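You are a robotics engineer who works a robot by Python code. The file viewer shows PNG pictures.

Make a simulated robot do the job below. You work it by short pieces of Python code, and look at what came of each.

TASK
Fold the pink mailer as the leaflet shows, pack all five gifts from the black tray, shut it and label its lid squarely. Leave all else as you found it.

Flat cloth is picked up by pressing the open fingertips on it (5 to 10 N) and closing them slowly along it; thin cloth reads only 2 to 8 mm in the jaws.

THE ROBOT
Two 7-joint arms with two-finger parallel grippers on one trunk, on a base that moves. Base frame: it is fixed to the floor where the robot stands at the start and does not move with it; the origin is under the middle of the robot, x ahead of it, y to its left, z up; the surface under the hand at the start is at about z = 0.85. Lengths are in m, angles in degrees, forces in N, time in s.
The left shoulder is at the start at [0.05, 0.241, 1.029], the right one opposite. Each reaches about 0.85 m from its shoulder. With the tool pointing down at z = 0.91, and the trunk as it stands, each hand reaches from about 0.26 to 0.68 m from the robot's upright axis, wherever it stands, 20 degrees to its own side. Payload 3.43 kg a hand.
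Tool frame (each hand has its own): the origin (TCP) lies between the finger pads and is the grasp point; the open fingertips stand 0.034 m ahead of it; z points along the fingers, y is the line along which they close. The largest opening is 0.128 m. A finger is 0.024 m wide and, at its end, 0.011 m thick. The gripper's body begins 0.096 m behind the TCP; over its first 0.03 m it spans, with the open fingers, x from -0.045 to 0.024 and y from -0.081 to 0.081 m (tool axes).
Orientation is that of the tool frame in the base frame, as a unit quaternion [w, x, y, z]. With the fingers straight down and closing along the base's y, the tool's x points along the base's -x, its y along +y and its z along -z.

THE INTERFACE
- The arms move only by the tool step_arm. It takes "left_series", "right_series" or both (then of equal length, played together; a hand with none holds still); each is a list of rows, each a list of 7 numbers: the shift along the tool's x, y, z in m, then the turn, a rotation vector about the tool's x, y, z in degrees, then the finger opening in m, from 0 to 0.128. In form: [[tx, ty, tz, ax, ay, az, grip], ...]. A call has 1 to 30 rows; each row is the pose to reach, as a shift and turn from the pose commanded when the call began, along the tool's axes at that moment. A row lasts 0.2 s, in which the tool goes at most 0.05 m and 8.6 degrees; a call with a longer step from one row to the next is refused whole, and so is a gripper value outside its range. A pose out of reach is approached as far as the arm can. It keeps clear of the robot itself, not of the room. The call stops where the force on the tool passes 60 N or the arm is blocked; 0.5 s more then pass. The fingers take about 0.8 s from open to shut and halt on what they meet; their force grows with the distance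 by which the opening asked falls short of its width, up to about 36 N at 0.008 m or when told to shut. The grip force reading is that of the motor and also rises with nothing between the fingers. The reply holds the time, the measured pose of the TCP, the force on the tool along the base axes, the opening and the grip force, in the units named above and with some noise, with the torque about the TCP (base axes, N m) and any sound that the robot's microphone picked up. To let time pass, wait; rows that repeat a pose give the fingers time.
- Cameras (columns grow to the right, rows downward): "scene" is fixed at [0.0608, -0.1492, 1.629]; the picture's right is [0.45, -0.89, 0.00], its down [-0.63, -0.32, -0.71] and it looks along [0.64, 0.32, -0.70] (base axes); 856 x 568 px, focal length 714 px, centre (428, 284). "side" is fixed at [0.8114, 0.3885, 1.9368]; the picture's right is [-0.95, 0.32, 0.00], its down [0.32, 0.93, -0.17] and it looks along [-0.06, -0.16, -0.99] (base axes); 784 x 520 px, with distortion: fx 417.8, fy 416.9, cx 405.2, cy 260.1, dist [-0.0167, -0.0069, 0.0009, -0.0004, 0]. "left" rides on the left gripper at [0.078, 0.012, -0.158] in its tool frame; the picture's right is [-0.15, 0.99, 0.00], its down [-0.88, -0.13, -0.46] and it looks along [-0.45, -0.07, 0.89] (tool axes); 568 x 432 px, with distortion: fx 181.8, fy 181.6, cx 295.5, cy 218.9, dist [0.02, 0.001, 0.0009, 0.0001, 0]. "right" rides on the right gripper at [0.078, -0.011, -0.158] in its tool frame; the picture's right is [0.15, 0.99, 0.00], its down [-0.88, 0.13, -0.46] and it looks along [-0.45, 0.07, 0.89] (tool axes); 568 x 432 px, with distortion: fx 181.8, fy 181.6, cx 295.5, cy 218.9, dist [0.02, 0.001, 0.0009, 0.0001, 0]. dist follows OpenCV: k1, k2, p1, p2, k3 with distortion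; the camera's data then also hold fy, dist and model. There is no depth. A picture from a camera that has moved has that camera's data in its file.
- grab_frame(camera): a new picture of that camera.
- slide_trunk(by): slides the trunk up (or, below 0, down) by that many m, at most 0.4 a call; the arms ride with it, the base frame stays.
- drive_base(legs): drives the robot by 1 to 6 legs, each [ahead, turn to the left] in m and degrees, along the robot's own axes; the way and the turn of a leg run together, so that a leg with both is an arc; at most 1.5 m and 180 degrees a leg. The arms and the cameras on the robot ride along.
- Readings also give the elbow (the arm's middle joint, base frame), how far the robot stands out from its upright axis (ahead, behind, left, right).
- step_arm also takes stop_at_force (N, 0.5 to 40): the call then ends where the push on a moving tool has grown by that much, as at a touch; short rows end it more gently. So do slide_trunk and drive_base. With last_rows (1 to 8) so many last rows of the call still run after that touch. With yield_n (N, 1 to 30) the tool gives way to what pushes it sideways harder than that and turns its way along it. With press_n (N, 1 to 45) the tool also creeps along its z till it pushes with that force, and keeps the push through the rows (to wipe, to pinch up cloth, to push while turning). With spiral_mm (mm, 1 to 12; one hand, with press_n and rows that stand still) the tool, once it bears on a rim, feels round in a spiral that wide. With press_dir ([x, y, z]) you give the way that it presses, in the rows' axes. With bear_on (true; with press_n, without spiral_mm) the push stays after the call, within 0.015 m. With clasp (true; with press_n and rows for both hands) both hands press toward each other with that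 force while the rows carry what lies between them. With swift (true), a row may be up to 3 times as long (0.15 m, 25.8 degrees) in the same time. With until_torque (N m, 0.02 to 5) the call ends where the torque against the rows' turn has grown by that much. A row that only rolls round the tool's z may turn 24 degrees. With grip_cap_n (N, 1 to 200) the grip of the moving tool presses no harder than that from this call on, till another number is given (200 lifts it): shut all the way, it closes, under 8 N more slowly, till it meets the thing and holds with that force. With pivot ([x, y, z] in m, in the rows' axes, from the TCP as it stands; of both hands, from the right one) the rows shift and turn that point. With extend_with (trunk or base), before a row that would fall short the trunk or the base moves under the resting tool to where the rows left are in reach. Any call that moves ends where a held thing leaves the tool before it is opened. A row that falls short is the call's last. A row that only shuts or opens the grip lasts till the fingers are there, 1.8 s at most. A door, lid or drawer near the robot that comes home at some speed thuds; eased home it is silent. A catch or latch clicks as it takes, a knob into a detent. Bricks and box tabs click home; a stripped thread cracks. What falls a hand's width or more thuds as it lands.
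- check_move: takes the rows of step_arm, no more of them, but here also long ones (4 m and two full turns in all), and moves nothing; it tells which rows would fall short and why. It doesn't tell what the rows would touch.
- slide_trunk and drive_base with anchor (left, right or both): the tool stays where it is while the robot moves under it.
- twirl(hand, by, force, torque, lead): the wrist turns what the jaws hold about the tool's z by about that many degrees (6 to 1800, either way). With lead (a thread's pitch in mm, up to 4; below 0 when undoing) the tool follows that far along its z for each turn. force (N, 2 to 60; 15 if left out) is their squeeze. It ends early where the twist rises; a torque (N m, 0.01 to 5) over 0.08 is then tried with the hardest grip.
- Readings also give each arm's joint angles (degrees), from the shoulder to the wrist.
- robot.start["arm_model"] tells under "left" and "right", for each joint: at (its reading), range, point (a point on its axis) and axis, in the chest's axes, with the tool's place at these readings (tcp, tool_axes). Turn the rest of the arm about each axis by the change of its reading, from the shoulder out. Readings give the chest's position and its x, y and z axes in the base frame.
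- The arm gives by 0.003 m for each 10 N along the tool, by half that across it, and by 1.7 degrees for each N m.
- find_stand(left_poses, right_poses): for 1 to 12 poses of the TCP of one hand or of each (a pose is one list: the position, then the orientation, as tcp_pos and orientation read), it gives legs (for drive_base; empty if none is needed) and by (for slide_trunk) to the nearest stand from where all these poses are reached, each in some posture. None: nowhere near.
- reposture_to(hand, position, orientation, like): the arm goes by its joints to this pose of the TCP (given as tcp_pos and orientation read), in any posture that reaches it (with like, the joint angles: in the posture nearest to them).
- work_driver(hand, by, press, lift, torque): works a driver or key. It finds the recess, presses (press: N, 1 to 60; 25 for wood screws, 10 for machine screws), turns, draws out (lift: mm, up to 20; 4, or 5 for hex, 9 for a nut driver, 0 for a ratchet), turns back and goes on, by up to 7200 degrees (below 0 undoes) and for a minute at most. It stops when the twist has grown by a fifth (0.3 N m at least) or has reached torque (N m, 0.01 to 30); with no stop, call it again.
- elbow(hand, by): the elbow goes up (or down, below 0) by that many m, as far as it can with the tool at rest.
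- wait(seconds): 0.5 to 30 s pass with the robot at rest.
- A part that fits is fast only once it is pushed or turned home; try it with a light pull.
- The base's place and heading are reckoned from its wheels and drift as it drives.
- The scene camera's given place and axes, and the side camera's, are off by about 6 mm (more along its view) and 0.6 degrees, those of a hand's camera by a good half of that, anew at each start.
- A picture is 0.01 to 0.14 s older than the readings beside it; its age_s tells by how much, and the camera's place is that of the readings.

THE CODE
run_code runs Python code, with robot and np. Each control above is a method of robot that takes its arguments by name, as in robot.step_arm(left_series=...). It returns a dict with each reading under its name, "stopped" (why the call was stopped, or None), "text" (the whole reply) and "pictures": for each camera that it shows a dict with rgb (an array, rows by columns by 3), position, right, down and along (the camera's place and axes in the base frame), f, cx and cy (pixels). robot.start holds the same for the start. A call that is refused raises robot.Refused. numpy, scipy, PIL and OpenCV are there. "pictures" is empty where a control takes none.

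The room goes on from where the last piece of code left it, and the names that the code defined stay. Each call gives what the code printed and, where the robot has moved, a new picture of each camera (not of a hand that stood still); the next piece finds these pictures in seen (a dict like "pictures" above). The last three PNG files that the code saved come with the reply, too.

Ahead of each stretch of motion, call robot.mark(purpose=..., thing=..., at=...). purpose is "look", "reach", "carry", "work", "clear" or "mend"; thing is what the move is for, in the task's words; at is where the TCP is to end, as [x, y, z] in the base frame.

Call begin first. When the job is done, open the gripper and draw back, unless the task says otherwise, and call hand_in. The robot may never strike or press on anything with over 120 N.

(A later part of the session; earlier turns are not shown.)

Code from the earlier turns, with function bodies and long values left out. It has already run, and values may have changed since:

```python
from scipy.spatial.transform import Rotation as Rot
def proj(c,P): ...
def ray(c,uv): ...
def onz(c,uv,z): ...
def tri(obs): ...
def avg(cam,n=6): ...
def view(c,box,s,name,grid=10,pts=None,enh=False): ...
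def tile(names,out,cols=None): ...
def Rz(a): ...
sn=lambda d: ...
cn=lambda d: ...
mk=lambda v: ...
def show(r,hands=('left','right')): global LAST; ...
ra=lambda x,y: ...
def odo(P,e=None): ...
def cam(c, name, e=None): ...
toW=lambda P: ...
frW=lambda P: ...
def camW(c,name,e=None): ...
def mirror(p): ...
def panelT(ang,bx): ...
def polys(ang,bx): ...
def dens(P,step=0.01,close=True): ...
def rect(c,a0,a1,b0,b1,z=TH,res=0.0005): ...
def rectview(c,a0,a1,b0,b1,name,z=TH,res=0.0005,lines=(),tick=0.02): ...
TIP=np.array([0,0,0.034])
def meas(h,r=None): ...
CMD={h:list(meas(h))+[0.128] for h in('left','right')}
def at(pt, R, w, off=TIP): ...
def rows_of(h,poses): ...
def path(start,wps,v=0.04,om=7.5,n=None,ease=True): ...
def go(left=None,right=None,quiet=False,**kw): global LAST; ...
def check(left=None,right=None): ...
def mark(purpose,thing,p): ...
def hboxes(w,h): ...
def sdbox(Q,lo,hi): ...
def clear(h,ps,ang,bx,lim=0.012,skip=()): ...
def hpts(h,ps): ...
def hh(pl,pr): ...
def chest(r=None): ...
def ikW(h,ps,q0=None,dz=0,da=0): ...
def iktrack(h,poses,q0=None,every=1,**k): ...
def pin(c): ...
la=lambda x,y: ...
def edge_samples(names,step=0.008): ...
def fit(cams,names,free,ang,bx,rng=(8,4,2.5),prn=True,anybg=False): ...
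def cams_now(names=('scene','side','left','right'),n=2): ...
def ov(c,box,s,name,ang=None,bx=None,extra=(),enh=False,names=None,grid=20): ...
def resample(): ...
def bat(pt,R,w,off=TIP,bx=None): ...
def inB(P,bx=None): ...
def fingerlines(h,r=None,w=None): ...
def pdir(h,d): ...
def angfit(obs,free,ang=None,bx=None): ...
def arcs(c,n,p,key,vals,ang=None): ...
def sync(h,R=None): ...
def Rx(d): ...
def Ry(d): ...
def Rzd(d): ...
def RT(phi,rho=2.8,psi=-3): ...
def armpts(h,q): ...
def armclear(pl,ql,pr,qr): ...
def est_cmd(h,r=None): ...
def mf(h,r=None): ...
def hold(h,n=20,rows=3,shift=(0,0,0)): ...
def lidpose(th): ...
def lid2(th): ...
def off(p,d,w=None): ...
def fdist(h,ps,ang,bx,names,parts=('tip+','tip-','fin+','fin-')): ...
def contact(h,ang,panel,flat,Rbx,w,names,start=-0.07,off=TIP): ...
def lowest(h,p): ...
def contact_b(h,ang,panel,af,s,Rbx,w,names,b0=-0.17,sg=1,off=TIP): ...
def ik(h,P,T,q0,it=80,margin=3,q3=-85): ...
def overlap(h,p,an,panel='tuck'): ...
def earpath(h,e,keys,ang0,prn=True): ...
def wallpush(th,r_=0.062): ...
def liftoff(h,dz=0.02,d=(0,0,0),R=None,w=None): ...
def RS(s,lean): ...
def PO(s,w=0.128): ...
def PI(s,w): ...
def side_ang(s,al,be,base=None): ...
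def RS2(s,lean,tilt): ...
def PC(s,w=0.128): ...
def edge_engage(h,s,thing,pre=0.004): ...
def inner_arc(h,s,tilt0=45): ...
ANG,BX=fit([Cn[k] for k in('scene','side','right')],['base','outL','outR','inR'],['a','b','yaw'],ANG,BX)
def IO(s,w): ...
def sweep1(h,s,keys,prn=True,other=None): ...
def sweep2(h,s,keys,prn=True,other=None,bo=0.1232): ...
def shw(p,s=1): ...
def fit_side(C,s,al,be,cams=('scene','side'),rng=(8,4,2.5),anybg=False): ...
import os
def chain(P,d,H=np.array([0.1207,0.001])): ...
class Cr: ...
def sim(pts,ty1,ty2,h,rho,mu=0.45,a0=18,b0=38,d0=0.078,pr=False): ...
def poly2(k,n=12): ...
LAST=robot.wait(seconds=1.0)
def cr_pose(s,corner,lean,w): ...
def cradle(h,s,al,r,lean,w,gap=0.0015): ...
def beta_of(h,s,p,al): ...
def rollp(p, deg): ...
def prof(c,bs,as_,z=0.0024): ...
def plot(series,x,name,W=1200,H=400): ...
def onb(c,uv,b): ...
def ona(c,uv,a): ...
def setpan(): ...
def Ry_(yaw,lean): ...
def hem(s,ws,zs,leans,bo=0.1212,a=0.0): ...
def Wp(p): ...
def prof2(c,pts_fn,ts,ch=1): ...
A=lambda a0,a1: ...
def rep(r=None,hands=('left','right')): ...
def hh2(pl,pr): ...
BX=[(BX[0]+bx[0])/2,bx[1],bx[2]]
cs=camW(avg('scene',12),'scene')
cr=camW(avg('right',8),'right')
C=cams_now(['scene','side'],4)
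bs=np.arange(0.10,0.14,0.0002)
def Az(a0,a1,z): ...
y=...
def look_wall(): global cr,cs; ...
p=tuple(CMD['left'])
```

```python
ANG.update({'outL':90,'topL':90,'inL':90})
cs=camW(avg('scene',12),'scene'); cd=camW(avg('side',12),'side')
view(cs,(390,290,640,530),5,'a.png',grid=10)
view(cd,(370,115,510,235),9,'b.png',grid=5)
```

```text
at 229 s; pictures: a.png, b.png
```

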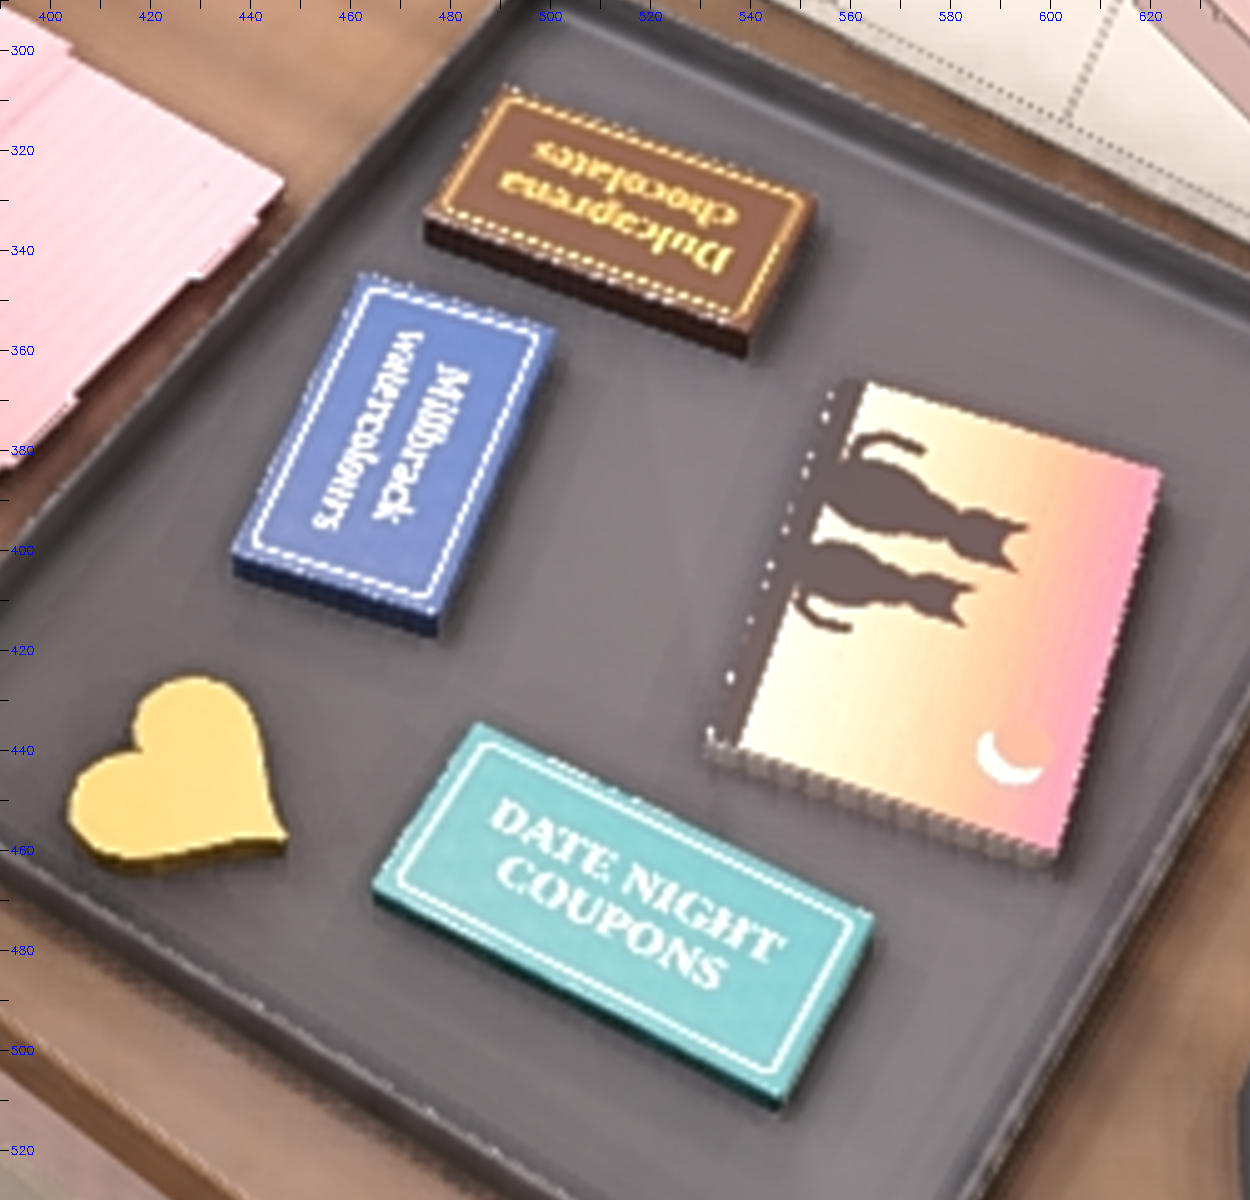

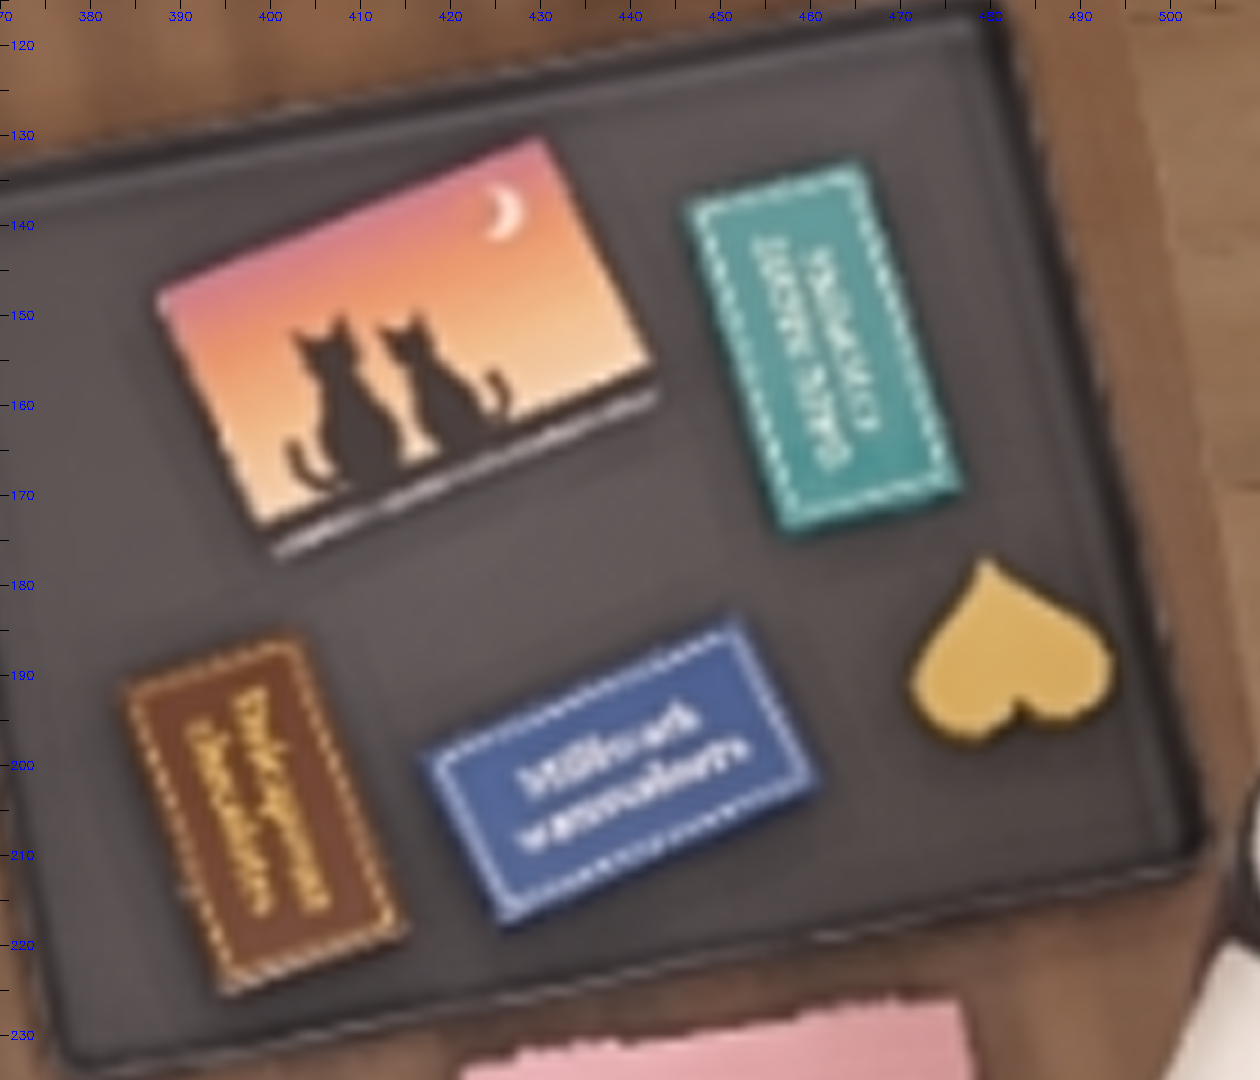

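```python
G={'choc':([(490.7,307),(553.6,329.3),(539.5,355.6),(474.8,332.3)],[(394.6,225.4),(383.1,190.5),(403,184.8),(415.3,218)],[((539.5,355.6),(539,361.8)),((474.8,332.3),(475,338.3))]),
 'blue':([(461.7,344),(501.3,355.4),(477.6,412.2),(436.6,400)],[(425.8,218),(416.7,199.3),(452,183.6),(461,201.8)],[((477.6,412.2),(477.4,417.6)),((436.6,400),(436.8,405.3))]),
 'cat':([(557,365),(622.4,384),(601.3,460),(531.3,437.8)],[(400,175.5),(387.3,148),(430,130),(443,157.8)],[((601.3,460),(600.6,464.5))]),
 'teal':([(485.4,434.2),(564.8,472.8),(546,509),(464.7,467.3)],[(457.3,174),(446,137.3),(465.3,133),(476.6,169.4)],[((546,509),(545.6,512.2)),((464.7,467.3),(464.9,470.6))]),
 'heart':([(447.6,457),(418,440)],[(479.6,176.7),(483.4,192.4)],[((447.6,457),(447.2,461))])}
GP={}
for k,(u1,u2,vs) in G.items():
    Pp=[tri([(cs,a),(cd,b)]) for a,b in zip(u1,u2)]; z=np.mean([p[0][2] for p in Pp])
    print(k,[(p[0]*1e3).round(1).tolist() for p in Pp],[round(1e3*max(p[1]),1) for p in Pp])
    for t,b in vs:
        T_=onz(cs,[t],z)[0]; hs=np.arange(0,0.03,0.0002); e=[np.linalg.norm(proj(cs,T_-[0,0,h])[0]-b) for h in hs]; print('   thick',round(hs[np.argmin(e)]*1e3,1))
    Q=onz(cs,u1,z); GP[k]=Q
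    if len(Q)==4: print('   z',round(z*1e3,1),'centre',(Q.mean(0)*1e3).round(1),'sides',[(round(1e3*np.linalg.norm(Q[(i+1)%4]-Q[i]),1),round(np.degrees(np.arctan2(*(Q[(i+1)%4]-Q[i])[[1,0]])),1)) for i in range(4)])
```

```text
choc [[137.0, -327.5, 16.0], [155.6, -425.9, 18.0], [101.4, -435.9, 17.1], [80.3, -340.0, 17.8]] [np.float64(0.3), np.float64(1.0), np.float64(0.4), np.float64(0.6)]
   thick 13.4
   thick 13.0
   z 17.2 centre [ 118.1 -382.    17.2] sides [(np.float64(98.9), np.float64(-78.5)), (np.float64(55.6), np.float64(-168.9)), (np.float64(98.6), np.float64(102.1)), (np.float64(56.7), np.float64(11.5))]
blue [[52.7, -337.3, 15.2], [70.4, -392.4, 14.2], [-29.1, -423.8, 15.6], [-46.1, -370.0, 14.9]] [np.float64(0.6), np.float64(0.1), np.float64(0.0), np.float64(0.7)]
   thick 12.0
   thick 11.8
   z 15.0 centre [  11.7 -380.7   15. ] sides [(np.float64(58.7), np.float64(-72.6)), (np.float64(103.2), np.float64(-162.7)), (np.float64(56.8), np.float64(108.3)), (np.float64(104.2), np.float64(18.3))]
cat [[105.4, -463.4, 14.0], [131.2, -548.5, 13.1], [8.2, -584.8, 15.6], [-16.5, -499.9, 13.5]] [np.float64(1.5), np.float64(0.0), np.float64(0.6), np.float64(1.1)]
   thick 9.8
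   z 14.1 centre [  56.4 -523.7   14.1] sides [(np.float64(90.2), np.float64(-73.0)), (np.float64(126.7), np.float64(-163.8)), (np.float64(88.9), np.float64(107.3)), (np.float64(127.2), np.float64(16.8))]
teal [[-48.0, -450.2, 11.9], [-33.1, -558.8, 13.0], [-87.6, -565.9, 11.6], [-102.0, -457.6, 10.2]] [np.float64(0.3), np.float64(1.0), np.float64(0.6), np.float64(0.1)]
   thick 7.4
   thick 7.6
   z 11.7 centre [ -68.  -507.8   11.7] sides [(np.float64(108.9), np.float64(-82.1)), (np.float64(55.5), np.float64(-172.1)), (np.float64(108.5), np.float64(97.8)), (np.float64(55.4), np.float64(8.3))]
heart [[-105.8, -434.1, 14.8], [-109.2, -389.3, 13.8]] [np.float64(0.2), np.float64(0.2)]
   thick 9.0
at 229 s; pictures: none, as the robot has not moved
```

```python
an,bx=fit([cs,cd],['outR','inR','front'],['a','b','yaw','front'],ANG,BX,rng=(4,2.5)); BX=bx
view(cs,(350,275,520,460),5,'a.png',grid=10)
# tray rim: top edge lines in both cameras, intersect
def plane_of(c,u1,u2):
    d=ray(c,[u1,u2]); n=np.cross(d[0],d[1]); return n/np.linalg.norm(n),c['position']
n1,p1=plane_of(cd,(400,230.2),(480,215.9))
for uv in[(420,369),(450,336),(396,395)]:
    d=ray(cs,[uv])[0]; t=(p1-cs['position'])@n1/(d@n1); print((cs['position']+t*d).round(4))
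Pm,Rm=meas('left'); print('L tip',inB(Pm+Rm@TIP)*1e3)
def cr_pose(s,corner,lean,w,ro=0): return rollp(bat((0,s*corner[0]/1e3,corner[1]/1e3),RS(s,lean),w,IO(s,w)),ro)
def cradle(s,al,r,lean,w,ro=0,gap=0.0015):
    pt=(0,s*(0.1223+r*cn(al)+gap*sn(al)),0.0015+r*sn(al)-gap*cn(al)); return rollp(bat(pt,RS(s,lean),w,PO(s,w)),ro)
for ro in(0,10,20):
    q=LAST['right_joint angles']; print('roll',ro)
    ks=[cr_pose(-1,(304,48),40,0,ro),cr_pose(-1,(262,72),42,.03,ro),cr_pose(-1,(227,102),47,.066,ro),cr_pose(-1,(197,111),60,.06,ro),cr_pose(-1,(167,116),64,.056,ro),cradle(-1,55,.076,59,.056,ro),cradle(-1,72,.072,48,.06,ro),cradle(-1,90,.063,33,.069,ro)]
    for ps in path(CMD['right'],[ks[0]]): q,e,eo,el=ikW('right',ps,q)
    for p in ks:
        q,e,eo,el=ikW('right',p,q); print('  ',round(e*1e3),round(eo),q.round(),el.round(2),lowest('right',p))
```

```text
fit {'a': -8.09, 'b': 0.17, 'yaw': 1.86, 'front': 93.55} n [31, 28] med res 0.9
[-0.0218 -0.3209  0.0184]
[ 0.0512 -0.3166  0.0189]
[-0.0758 -0.324   0.0186]
L tip [-32.40488328 116.25507765  21.77754009]
roll 0
   0 0 [  81.   66.  -79.   79.  -55.   84. -169.] [-0.29 -0.54  0.24] 35
   0 0 [  83.   65.  -81.   82.  -53.   81. -166.] [-0.28 -0.54  0.24] 38
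   0 0 [  83.   65.  -80.   83.  -48.   79. -166.] [-0.28 -0.53  0.24] 38
   0 2 [  71.   64.  -72.   83.  -40.   75. -169.] [-0.28 -0.53  0.21] 41
   0 1 [  69.   62.  -71.   86.  -37.   71. -169.] [-0.28 -0.53  0.2 ] 47
   0 0 [  78.   60.  -79.   90.  -41.   66. -163.] [-0.26 -0.52  0.22] 53
   0 0 [  87.   55.  -84.   94.  -51.   66. -149.] [-0.24 -0.5   0.25] 61
   0 0 [  93.   45.  -85.   95.  -66.   72. -132.] [-0.2  -0.46  0.27] 59
roll 10
   0 0 [  84.   66.  -83.   79.  -54.   83. -160.] [-0.29 -0.54  0.24] 33
   0 0 [  85.   65.  -83.   82.  -52.   81. -156.] [-0.28 -0.54  0.25] 37
   0 0 [  85.   65.  -83.   83.  -47.   79. -156.] [-0.28 -0.53  0.24] 37
   0 0 [  77.   64.  -80.   83.  -36.   73. -163.] [-0.28 -0.53  0.23] 40
   0 0 [  75.   63.  -80.   86.  -33.   69. -163.] [-0.28 -0.53  0.22] 45
   0 0 [  80.   60.  -83.   90.  -39.   65. -155.] [-0.26 -0.52  0.23] 52
   0 0 [  88.   55.  -85.   94.  -51.   66. -139.] [-0.24 -0.5   0.25] 60
   0 0 [  93.   45.  -85.   95.  -66.   72. -122.] [-0.2  -0.46  0.27] 58
roll 20
   0 0 [  85.   66.  -84.   79.  -53.   83. -150.] [-0.29 -0.54  0.25] 32
   0 0 [  86.   65.  -84.   82.  -51.   80. -147.] [-0.28 -0.54  0.25] 36
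   0 0 [  86.   65.  -84.   83.  -47.   78. -147.] [-0.28 -0.53  0.25] 37
   0 0 [  79.   64.  -83.   83.  -35.   73. -154.] [-0.28 -0.53  0.23] 39
   0 0 [  77.   63.  -83.   86.  -32.   68. -154.] [-0.28 -0.53  0.22] 45
   0 0 [  82.   60.  -84.   90.  -38.   65. -145.] [-0.26 -0.52  0.23] 52
   0 0 [  88.   55.  -85.   94.  -51.   66. -129.] [-0.24 -0.5   0.25] 60
   0 0 [  93.   45.  -85.   95.  -65.   72. -112.] [-0.2  -0.46  0.27] 58
at 229 s; pictures: a.png
```

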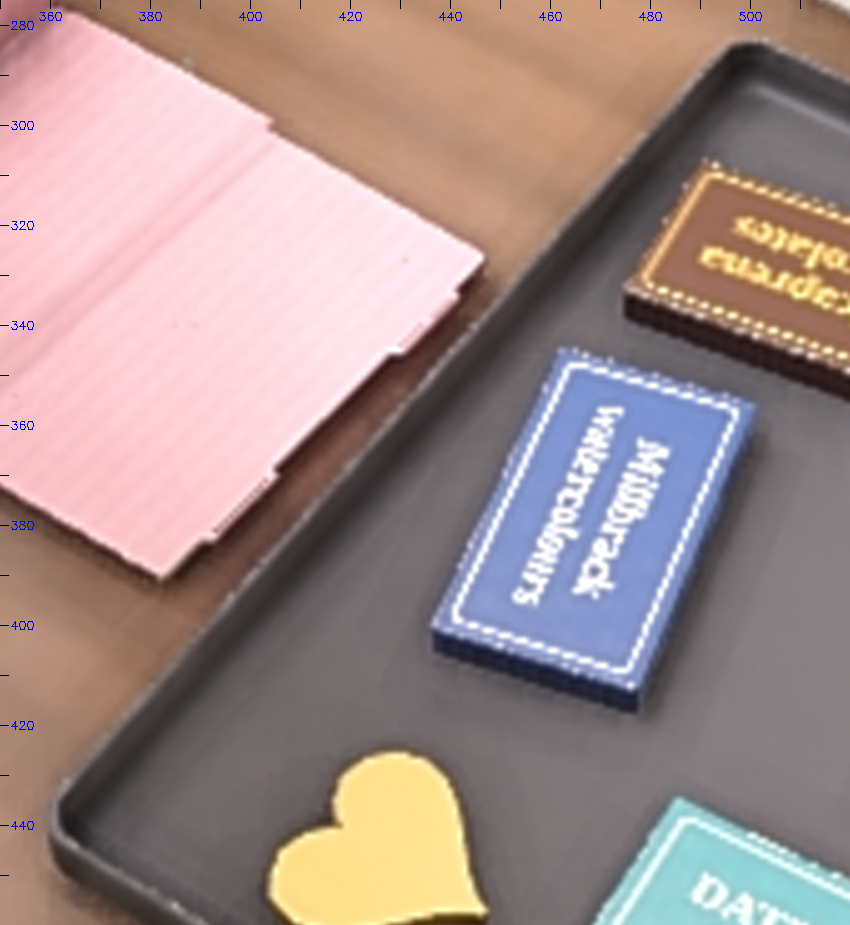

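```python
BX=[-0.009,-0.0028,1.6]
def tiltbox(p,deg):
    Rb=Rzd(BX[2]); piv=Wp([0,0.1238,0.0]); Rt=Rb@Rx(-deg)@Rb.T
    return (piv+Rt@(p[0]-piv),Rt@p[1],p[2])
print('flap end',inB(tiltbox((Wp([0,-0.295,0]),np.eye(3),0),8)[0])*1e3)
Pm,Rm=meas('right'); F=mf('right'); CMD['right']=[Pm-F*0.00055,CMD['right'][1],0.0]
pre=cr_pose(-1,(306,44),40,0.0,12)
wps=[(Pm+[0,-0.001,0.008],CMD['right'][1],0.0),bat((0.0,0.06,0.125),RS2(-1,20,0)@Rzd(-14),0.0),bat((-0.003,-0.12,0.155),RS2(-1,27,0)@Rzd(0),0.0),cr_pose(-1,(275,125),36,0.0,9),cr_pose(-1,(311,72),40,0.0,12),pre]
PR=path(CMD['right'],wps,v=0.042); N=len(PR)
Pl,Rl=meas('left'); hl0=(Pl,Rl,0.0); CMD['left']=[Pl-mf('left')*0.00055,Rl,0.0]
tl=np.interp(np.arange(N),[4,N-5],[0,8]); PL=[tiltbox(hl0,t) for t in tl]
q=LAST['right_joint angles']
for p,t,pl in zip(PR,tl,PL):
    q,e,eo,el=ikW('right',p,q); print((inB(p[0]+p[1]@TIP)*1e3).round(),round(t,1),round(e*1e3),q[6].round(),clear('right',tiltbox(p,-t),ANG,BX,lim=0.02)[:2],hh2(pl,p))
```

```text
flap end [ 5.75822458e-16 -2.90924267e+02  5.82856947e+01]
[  9. 121.  72.] 0.0 0 -133.0 [('outL', 'tip+', -6.6), ('topL', 'tip+', -6.5)] 19
[  8. 113.  97.] 0.0 0 -133.0 [('topL', 'tip+', 11.7), ('topL', 'tip-', 11.7)] 27
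[  2.  79. 118.] 0.0 0 -129.0 [] 29
[ -1.  42. 130.] 0.0 0 -127.0 [] 44
[ -1.   4. 139.] 0.0 0 -126.0 [] 52
[ -2. -34. 147.] 1.1 0 -126.0 [] 80
[ -3. -73. 152.] 2.3 0 -127.0 [] 117
[  -3. -112.  155.] 3.4 0 -129.0 [] 157
[  -3. -151.  154.] 4.6 0 -132.0 [] 197
[  -2. -192.  149.] 5.7 0 -136.0 [] 240
[  -1. -231.  139.] 6.9 0 -141.0 [] 283
[  -0. -266.  127.] 8.0 0 -146.0 [] 322
[   0. -295.  110.] 8.0 0 -150.0 [] 352
[  -0. -317.   76.] 8.0 0 -156.0 [] 380
[  -0. -317.   48.] 8.0 0 -158.0 [('inR', 'tip+', 16.3)] 386
[   0. -314.   38.] 8.0 0 -159.0 [('inR', 'tip+', 18.2)] 386
at 229 s; pictures: none, as the robot has not moved
```

```python
Rl0=Rzd(1.02)@RS2(1,0,21)   # orientation as last commanded
print(np.degrees(Rot.from_matrix(Rl@Rl0.T).as_rotvec()).round(1))
hl0=(Pl,Rl0,0.0); CMD['left']=[Pl-np.array([0.0,0.001,0.003]),Rl0,0.0]
PL=[tiltbox(hl0,t) for t in tl]
mark('reach','right side wall of the mailer',pre)
go(left=PL,right=PR,grip_cap_n=200)
C=cams_now(['scene','side','right'],3)
E=tiltbox((Wp([0,-0.295,0.0015]),np.eye(3),0),8)[0]
ends=[np.array([tiltbox((Wp([a,b,0.003]),np.eye(3),0),8)[0] for a,b in((-0.076,-0.2118),(-0.075,-0.295),(0.075,-0.295),(0.076,-0.2118))])]
view(C['right'],(220,100,420,300),4,'a.png',pts=[proj(C['right'],e) for e in ends+fingerlines('right')])
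view(C['scene'],(300,230,480,410),4.44,'b.png',pts=[proj(C['scene'],e) for e in ends+fingerlines('right')])
tile(['a.png','b.png'],'d.png',2)
for f in 'ab': os.remove(f+'.png')
```

```text
[-1.1 -0.5 -0.3]
t 232.8 stopped: None
  left tip [-44.  120.5  21.9] F [0.2 0.7 4.2] M [ 0.15 -0.14  0.04] w 0.0089 36.1 dev [ 0.4  1.3 -2.5] [-0.3 -0.3  0. ] q [ 110   47 -109  126 -102   67  -96]
  right tip [   1.1 -319.3   30.8] F [ 0.2  0.4 -0.4] M [-0.04 -0.01 -0.02] w 0.0 28.2 dev [ 1.1 -3.3 -7. ] [ 0.6 -0.5  0. ] q [  65   65  -57   79  -62   88 -156]
at 233 s; pictures: scene, right, left, side, d.png
```

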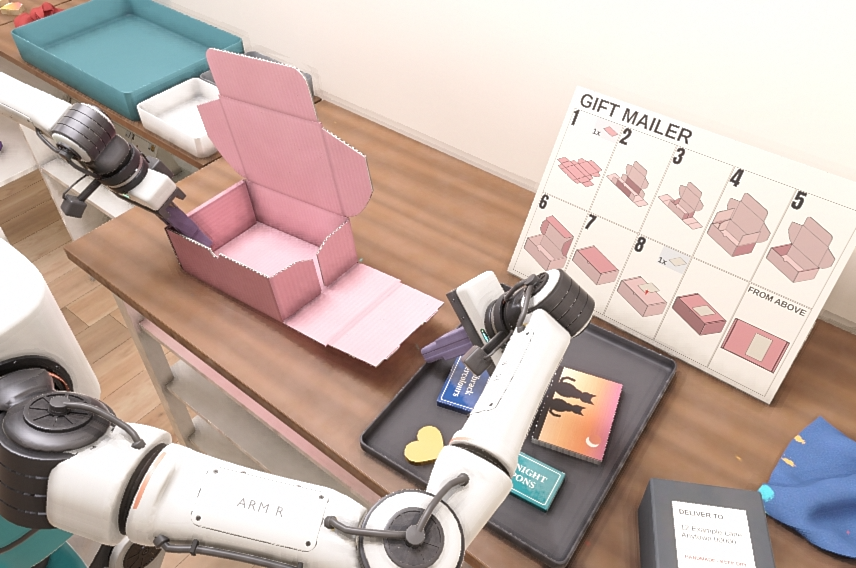

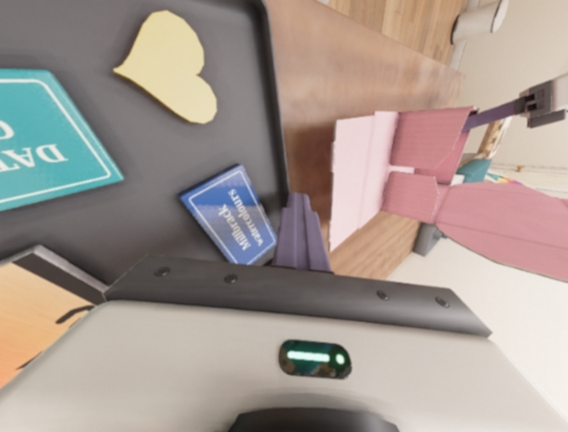

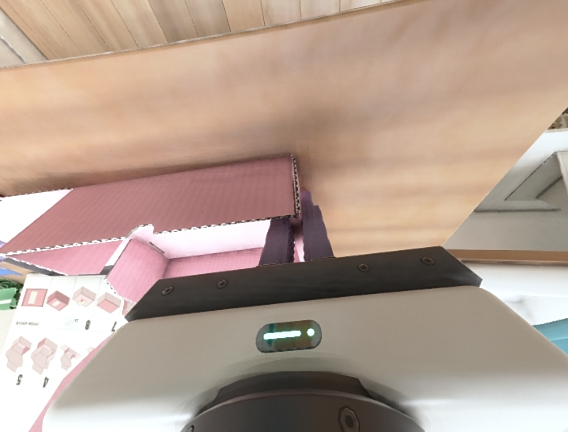

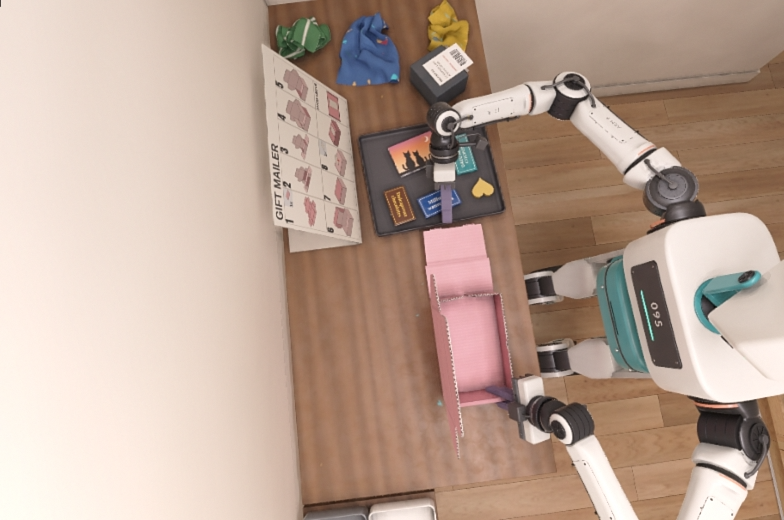

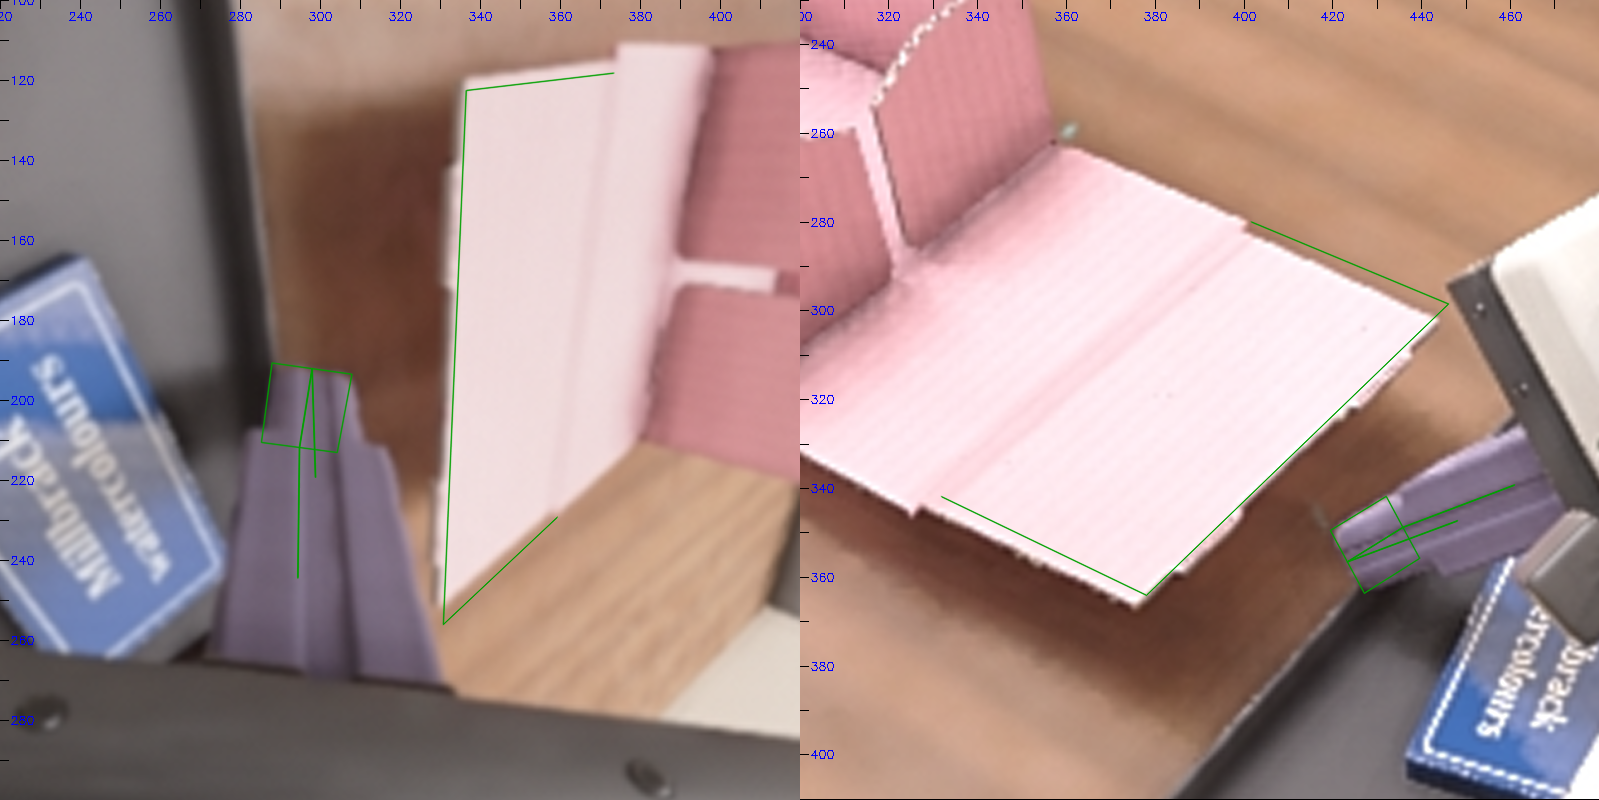

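```python
sync('right')
W2=0.058
ks=[cr_pose(-1,(281,44),40,0.0,12),cr_pose(-1,(268,61),41,0.016,12),cr_pose(-1,(251,80),43,0.038,12),cr_pose(-1,(227,102),47,W2,12),cr_pose(-1,(197,111),60,W2,14)]
Pa=path(CMD['right'],ks[:1],v=0.012,ease=False); Pb=path(ks[0],ks[1:],v=0.015,om=4.5,ease=False)
PR=Pa+Pb; print(len(Pa),len(Pb),[round(p[2]*1e3) for p in PR])
tl=np.interp(np.arange(len(PR)),[len(Pa)-1,len(Pa)+5],[8,0]); dz=np.interp(np.arange(len(PR)),[len(Pa)+5,len(Pa)+7],[0,0.007])
PL=[off(tiltbox(hl0,t),(0,0,-z)) for t,z in zip(tl,dz)]
print([lowest('right',p) for p in PR])
mark('work','right side wall of the mailer',ks[-1])
go(left=PL,right=PR)
C=cams_now(['scene','side','right'],3)
an,bx=fit([C['scene'],C['side']],['front','lid','tuck','wingL'],['a','b','yaw','front','back'],ANG,BX,rng=(6,4,2.5),anybg=True)
a1=fit_side(C,-1,30,60,anybg=True)
ov(C['scene'],(150,170,450,400),3.2,'a.png',ang=a1,bx=bx,extra=fingerlines('right'),names=['outR','topR','inR','front','topL'])
ov(C['right'],(220,80,440,310),3.2,'b.png',ang=a1,bx=bx,extra=fingerlines('right'),names=['outR','topR','inR'])
tile(['a.png','b.png'],'d.png',2)
for f in 'ab': os.remove(f+'.png')
```

```text
3 7 [0, 0, 0, 16, 37, 50, 58, 58, 58, 58]
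[24, 27, 29, 35, 38, 43, 43, 43, 42, 41]
t 235.3 stopped: None
  left tip [-44.3 118.4  21.6] F [ 1.   2.9 13.3] M [0.22 0.06 0.15] w 0.0089 36.0 dev [-0.6  1.  -4. ] [-0.3 -0.4  0.1] q [ 112   38 -111  124 -101   72  -93]
  right tip [  -3.3 -217.7   78.7] F [ 0.6 -0.4  0.1] M [ 0.03 -0.    0.  ] w 0.0575 0.0 dev [-0.4  1.3  1.1] [ 0.7 -0.5  0.1] q [  59   62  -54   84  -47   79 -153]
fit {'a': -9.4, 'b': -0.0, 'yaw': 0.84, 'front': 92.93, 'back': 90.77} n [78, 54] med res 0.59
fit {'outR': 51.27, 'inR': -15.05} n [20, 28] med res 0.45
alpha 51.26518241593352 beta 14.95008949920521
at 235 s; pictures: scene, right, left, side, d.png
```

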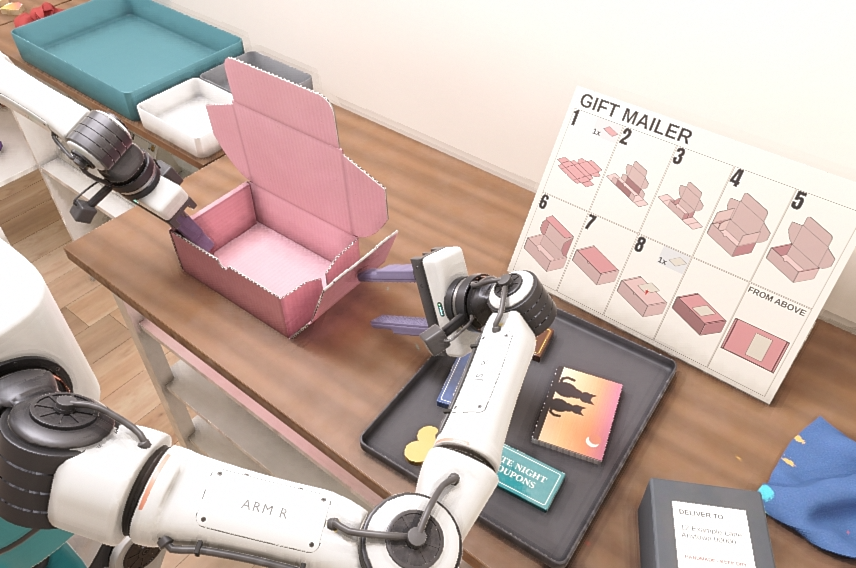

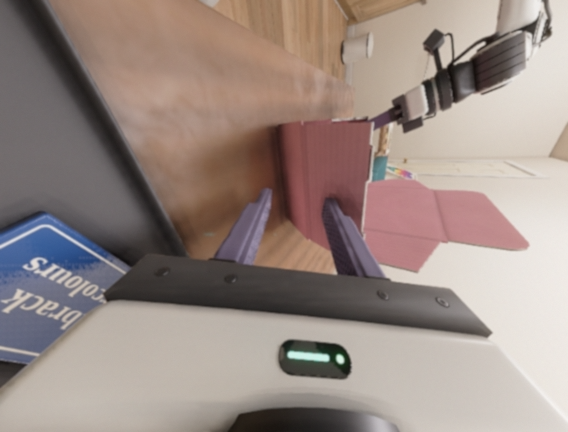

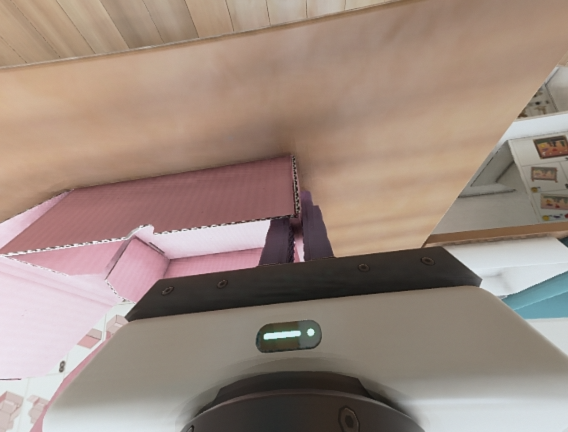

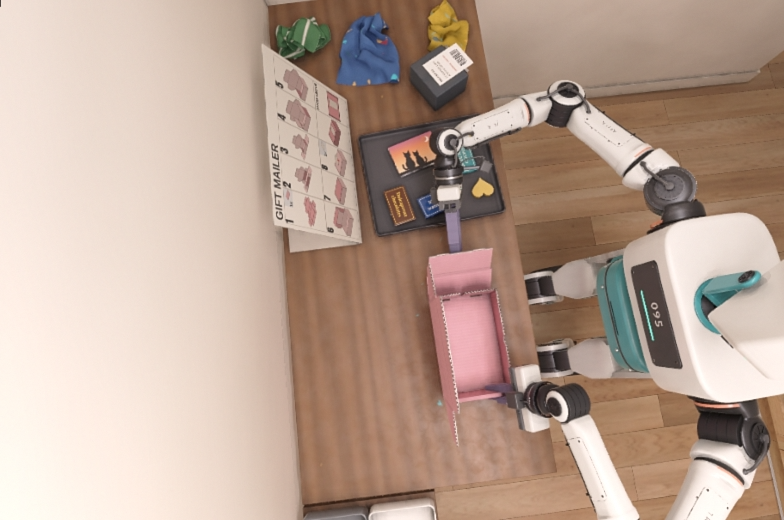

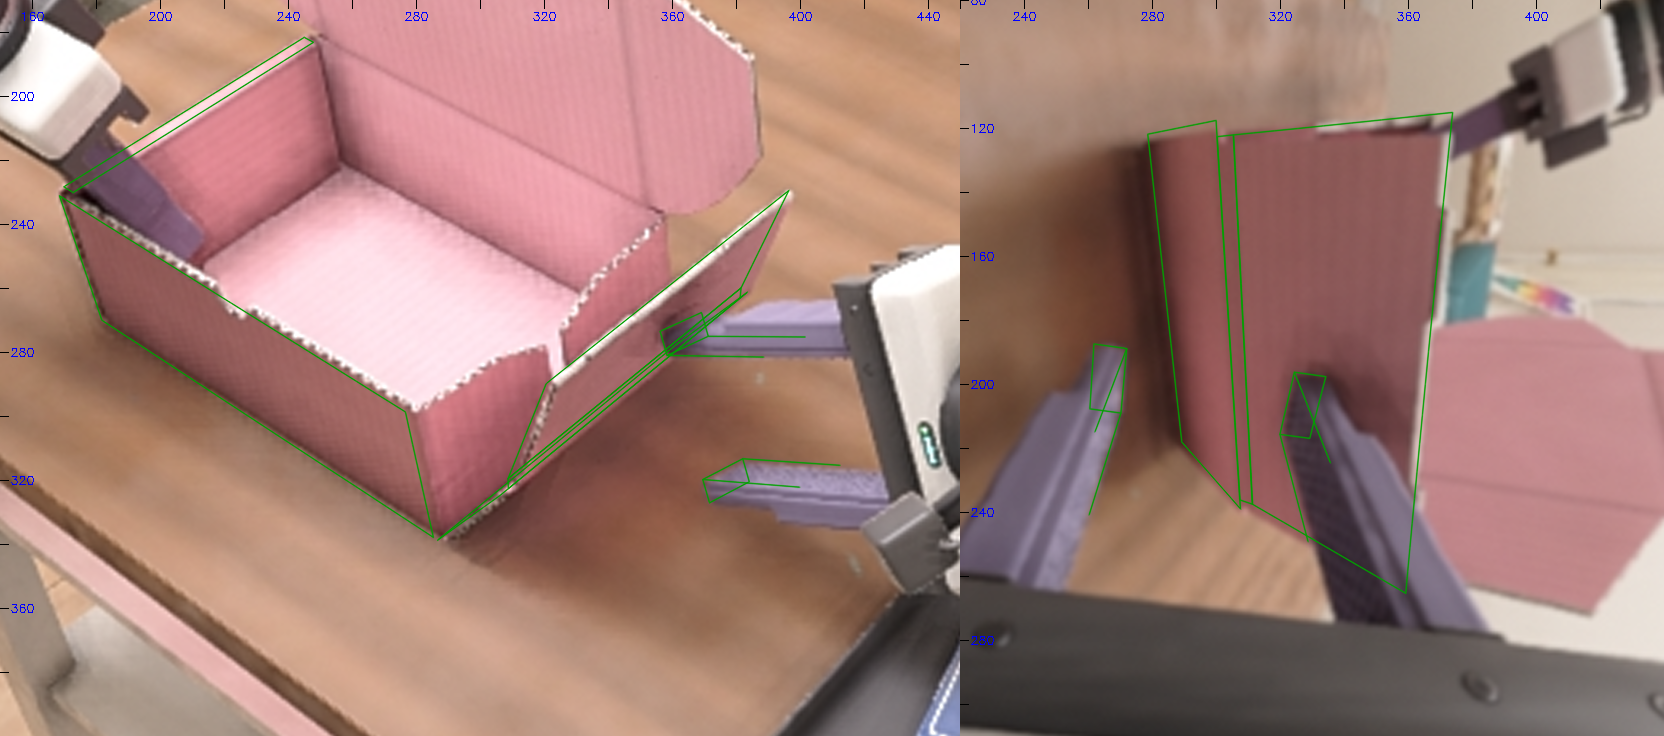

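```python
BX=[-0.0094,0.0,0.84]; ANG.update(front=91,back=90.5)
def pq(s,b,z,lean,w,a=0.0): return bat((a,s*b,z),RS(s,lean),w,PO(s,w))
ks=[cr_pose(-1,(160,117),59,W2,13),cradle(-1,72,.072,50,W2,7),cradle(-1,84,.066,42,W2,2),pq(-1,0.1232,0.062,39,W2)]
Pa=path(CMD['right'],ks,v=0.013,om=4.5,ease=False)
ws=np.linspace(W2,0.019,9)[1:]; Pb=[pq(-1,0.1228,z,39,w) for w,z in zip(ws,np.linspace(0.062,0.0765,9)[1:])]
PR=Pa+Pb+Pb[-1:]
print(len(PR),[c for p in PR[::3] for c in clear('right',p,ANG,BX,lim=0.015,skip=('inR','outR','topR','earFR','earBR'))[:1]])
go(right=PR); rep(hands=('left',))
C=cams_now(['scene','side','right'],3)
Pm,Rm=meas('right'); w=LAST['right_width']; print('PO',inB(Pm+Rm@PO(-1,w))*1e3,'PI',inB(Pm+Rm@PI(-1,w))*1e3)
an,bx=fit([C['scene'],C['side']],['front','lid','tuck','wingL'],['a','b','yaw','front','back'],ANG,BX,rng=(4,2.5),anybg=True)
a1=side_ang(-1,90,90)
ov(C['scene'],(230,190,420,350),4.5,'a.png',ang=a1,bx=bx,extra=fingerlines('right'),names=['outR','topR','inR','front'])
ov(C['right'],(230,90,400,280),3.8,'b.png',ang=a1,bx=bx,extra=fingerlines('right'),names=['outR','topR','inR'])
tile(['a.png','b.png'],'d.png',2)
for f in 'ab': os.remove(f+'.png')
```

```text
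20 []
t 239.4 stopped: None
  right tip [  -7.1 -117.6   85.7] F [ 0.9 -6.4  1.3] M [-0.13 -0.06  0.02] w 0.0195 3.3 dev [-0.3  1.3  2.5] [ 0.1 -0.6 -0.2] q [  75   49  -62   98  -72   78 -133]
t 239.4 stopped: None
  left tip [-44.3 119.5  19.7] F [-0.3  6.6 14.6] M [0.33 0.45 0.  ] w 0.0089 35.7 dev [ 0.3 -0.1 -6.5] [-0.  -0.3  0.2] q [ 112   38 -111  124 -101   73  -93]
PO [   0.61310246 -125.14847323   79.55341034] PI [   0.5353717  -110.00285106   91.83567752]
fit {'a': -10.19, 'b': 1.15, 'yaw': 0.74, 'front': 93.02, 'back': 90.74} n [79, 56] med res 0.57
at 239 s; pictures: scene, right, side, d.png
```

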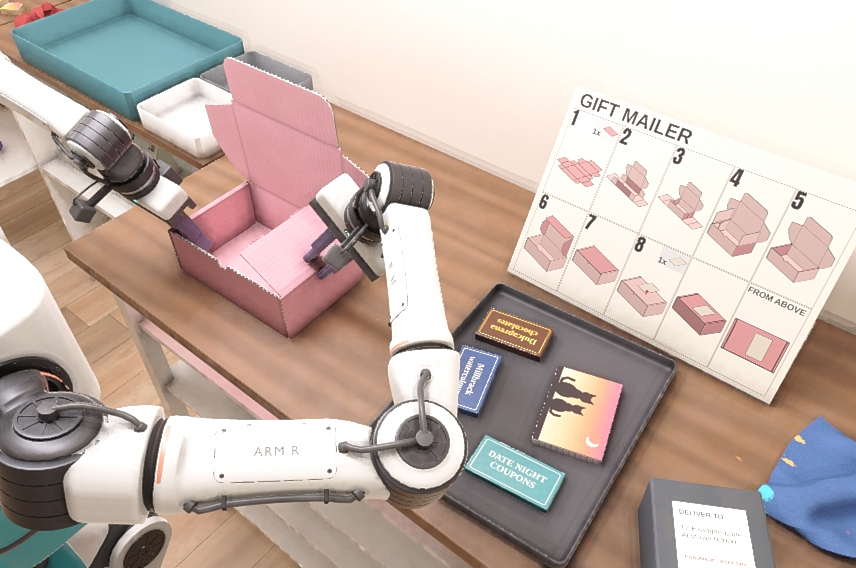

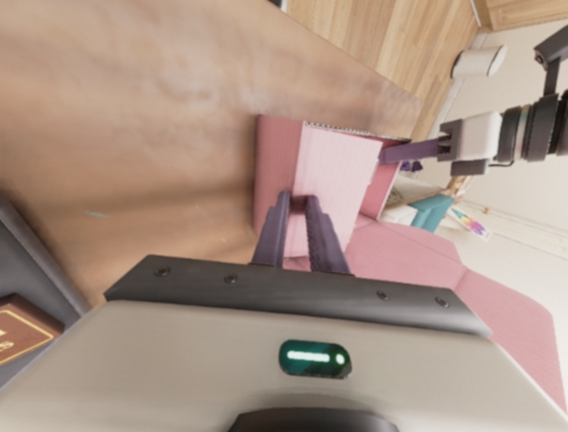

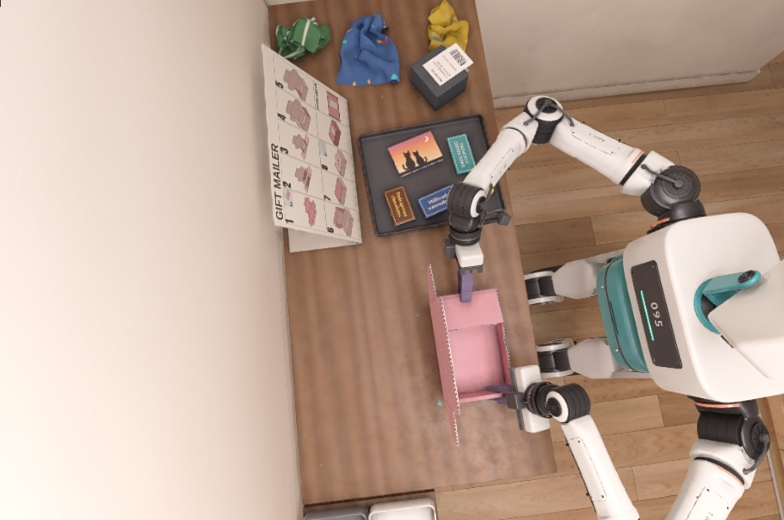

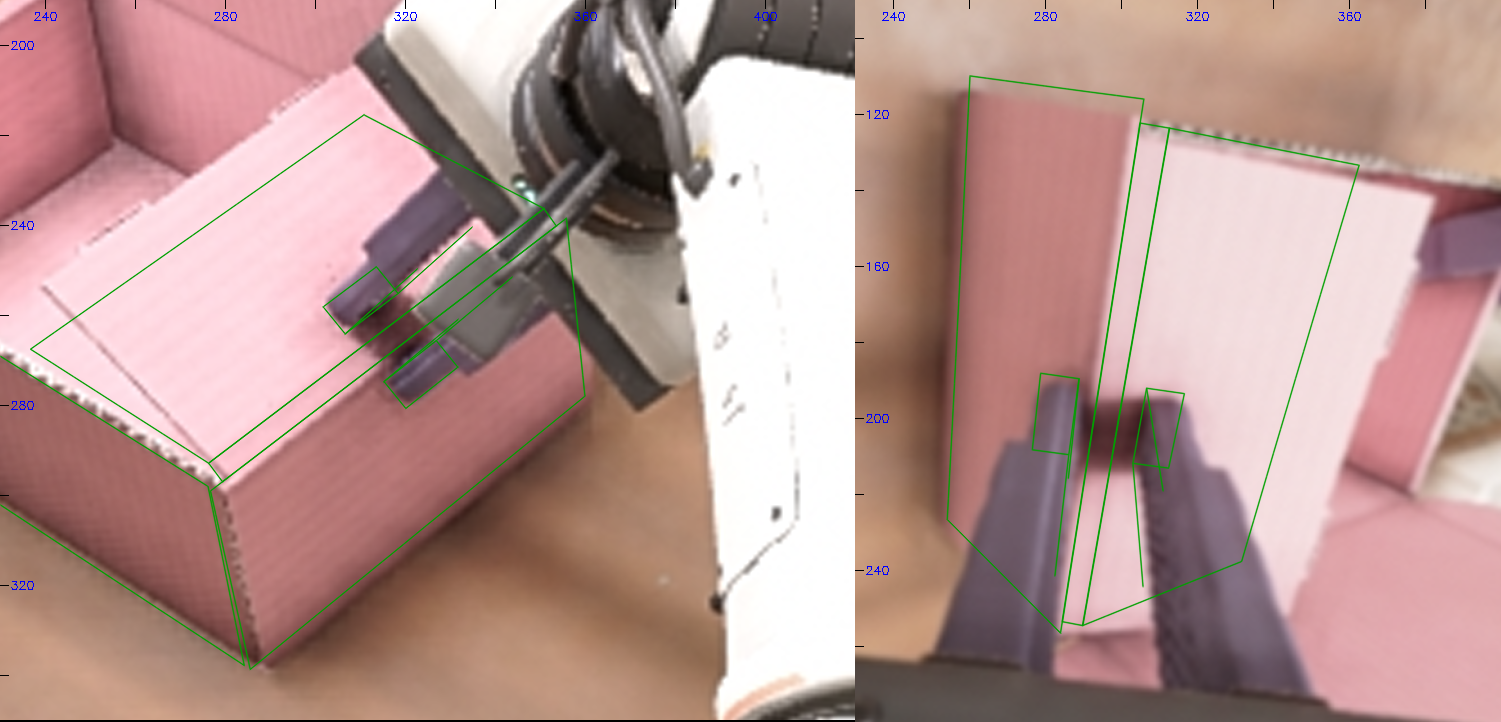

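```python
PR=[pq(-1,0.1232,z,l,0.019) for z,l in zip(np.linspace(0.0765,0.0565,8)[1:],np.linspace(39,21,8)[1:])]
mark('work','right inner wall of the mailer',PR[-1])
go(right=PR,stop_at_force=24); rep(hands=('left',))
def lookR(a1):
    global C
    C=cams_now(['scene','side','right'],4)
    Pm,Rm=meas('right'); w=LAST['right_width']; print('PO',(inB(Pm+Rm@PO(-1,w))*1e3).round(1),'PI',(inB(Pm+Rm@PI(-1,w))*1e3).round(1))
    view(C['scene'],(240,200,400,350),4.8,'a.png'); ov(C['right'],(230,90,400,280),3.8,'b.png',ang=a1,names=['inR'])
    tile(['a.png','b.png'],'d.png',2)
    for f in 'ab': os.remove(f+'.png')
lookR(side_ang(-1,90,150))
```

```text
t 241.2 stopped: None
  right tip [  -7.3 -115.1   73.7] F [-0.6 -8.7 18.5] M [0.04 0.1  0.07] w 0.0199 5.0 dev [0.1 3.5 3.4] [ 0.9 -1.1  0. ] q [  84   40  -70   97  -81   88 -123]
t 241.2 stopped: None
  left tip [-44.3 119.5  19.7] F [ 1.1  5.8 12.5] M [0.29 0.08 0.09] w 0.0089 36.4 dev [-0.5  0.4 -5.4] [-0.1 -0.3  0.1] q [ 112   38 -111  124 -101   73  -93]
PO [   0.5 -124.3   69.9] PI [   0.3 -105.9   77.4]
at 241 s; pictures: scene, right, side, d.png
```

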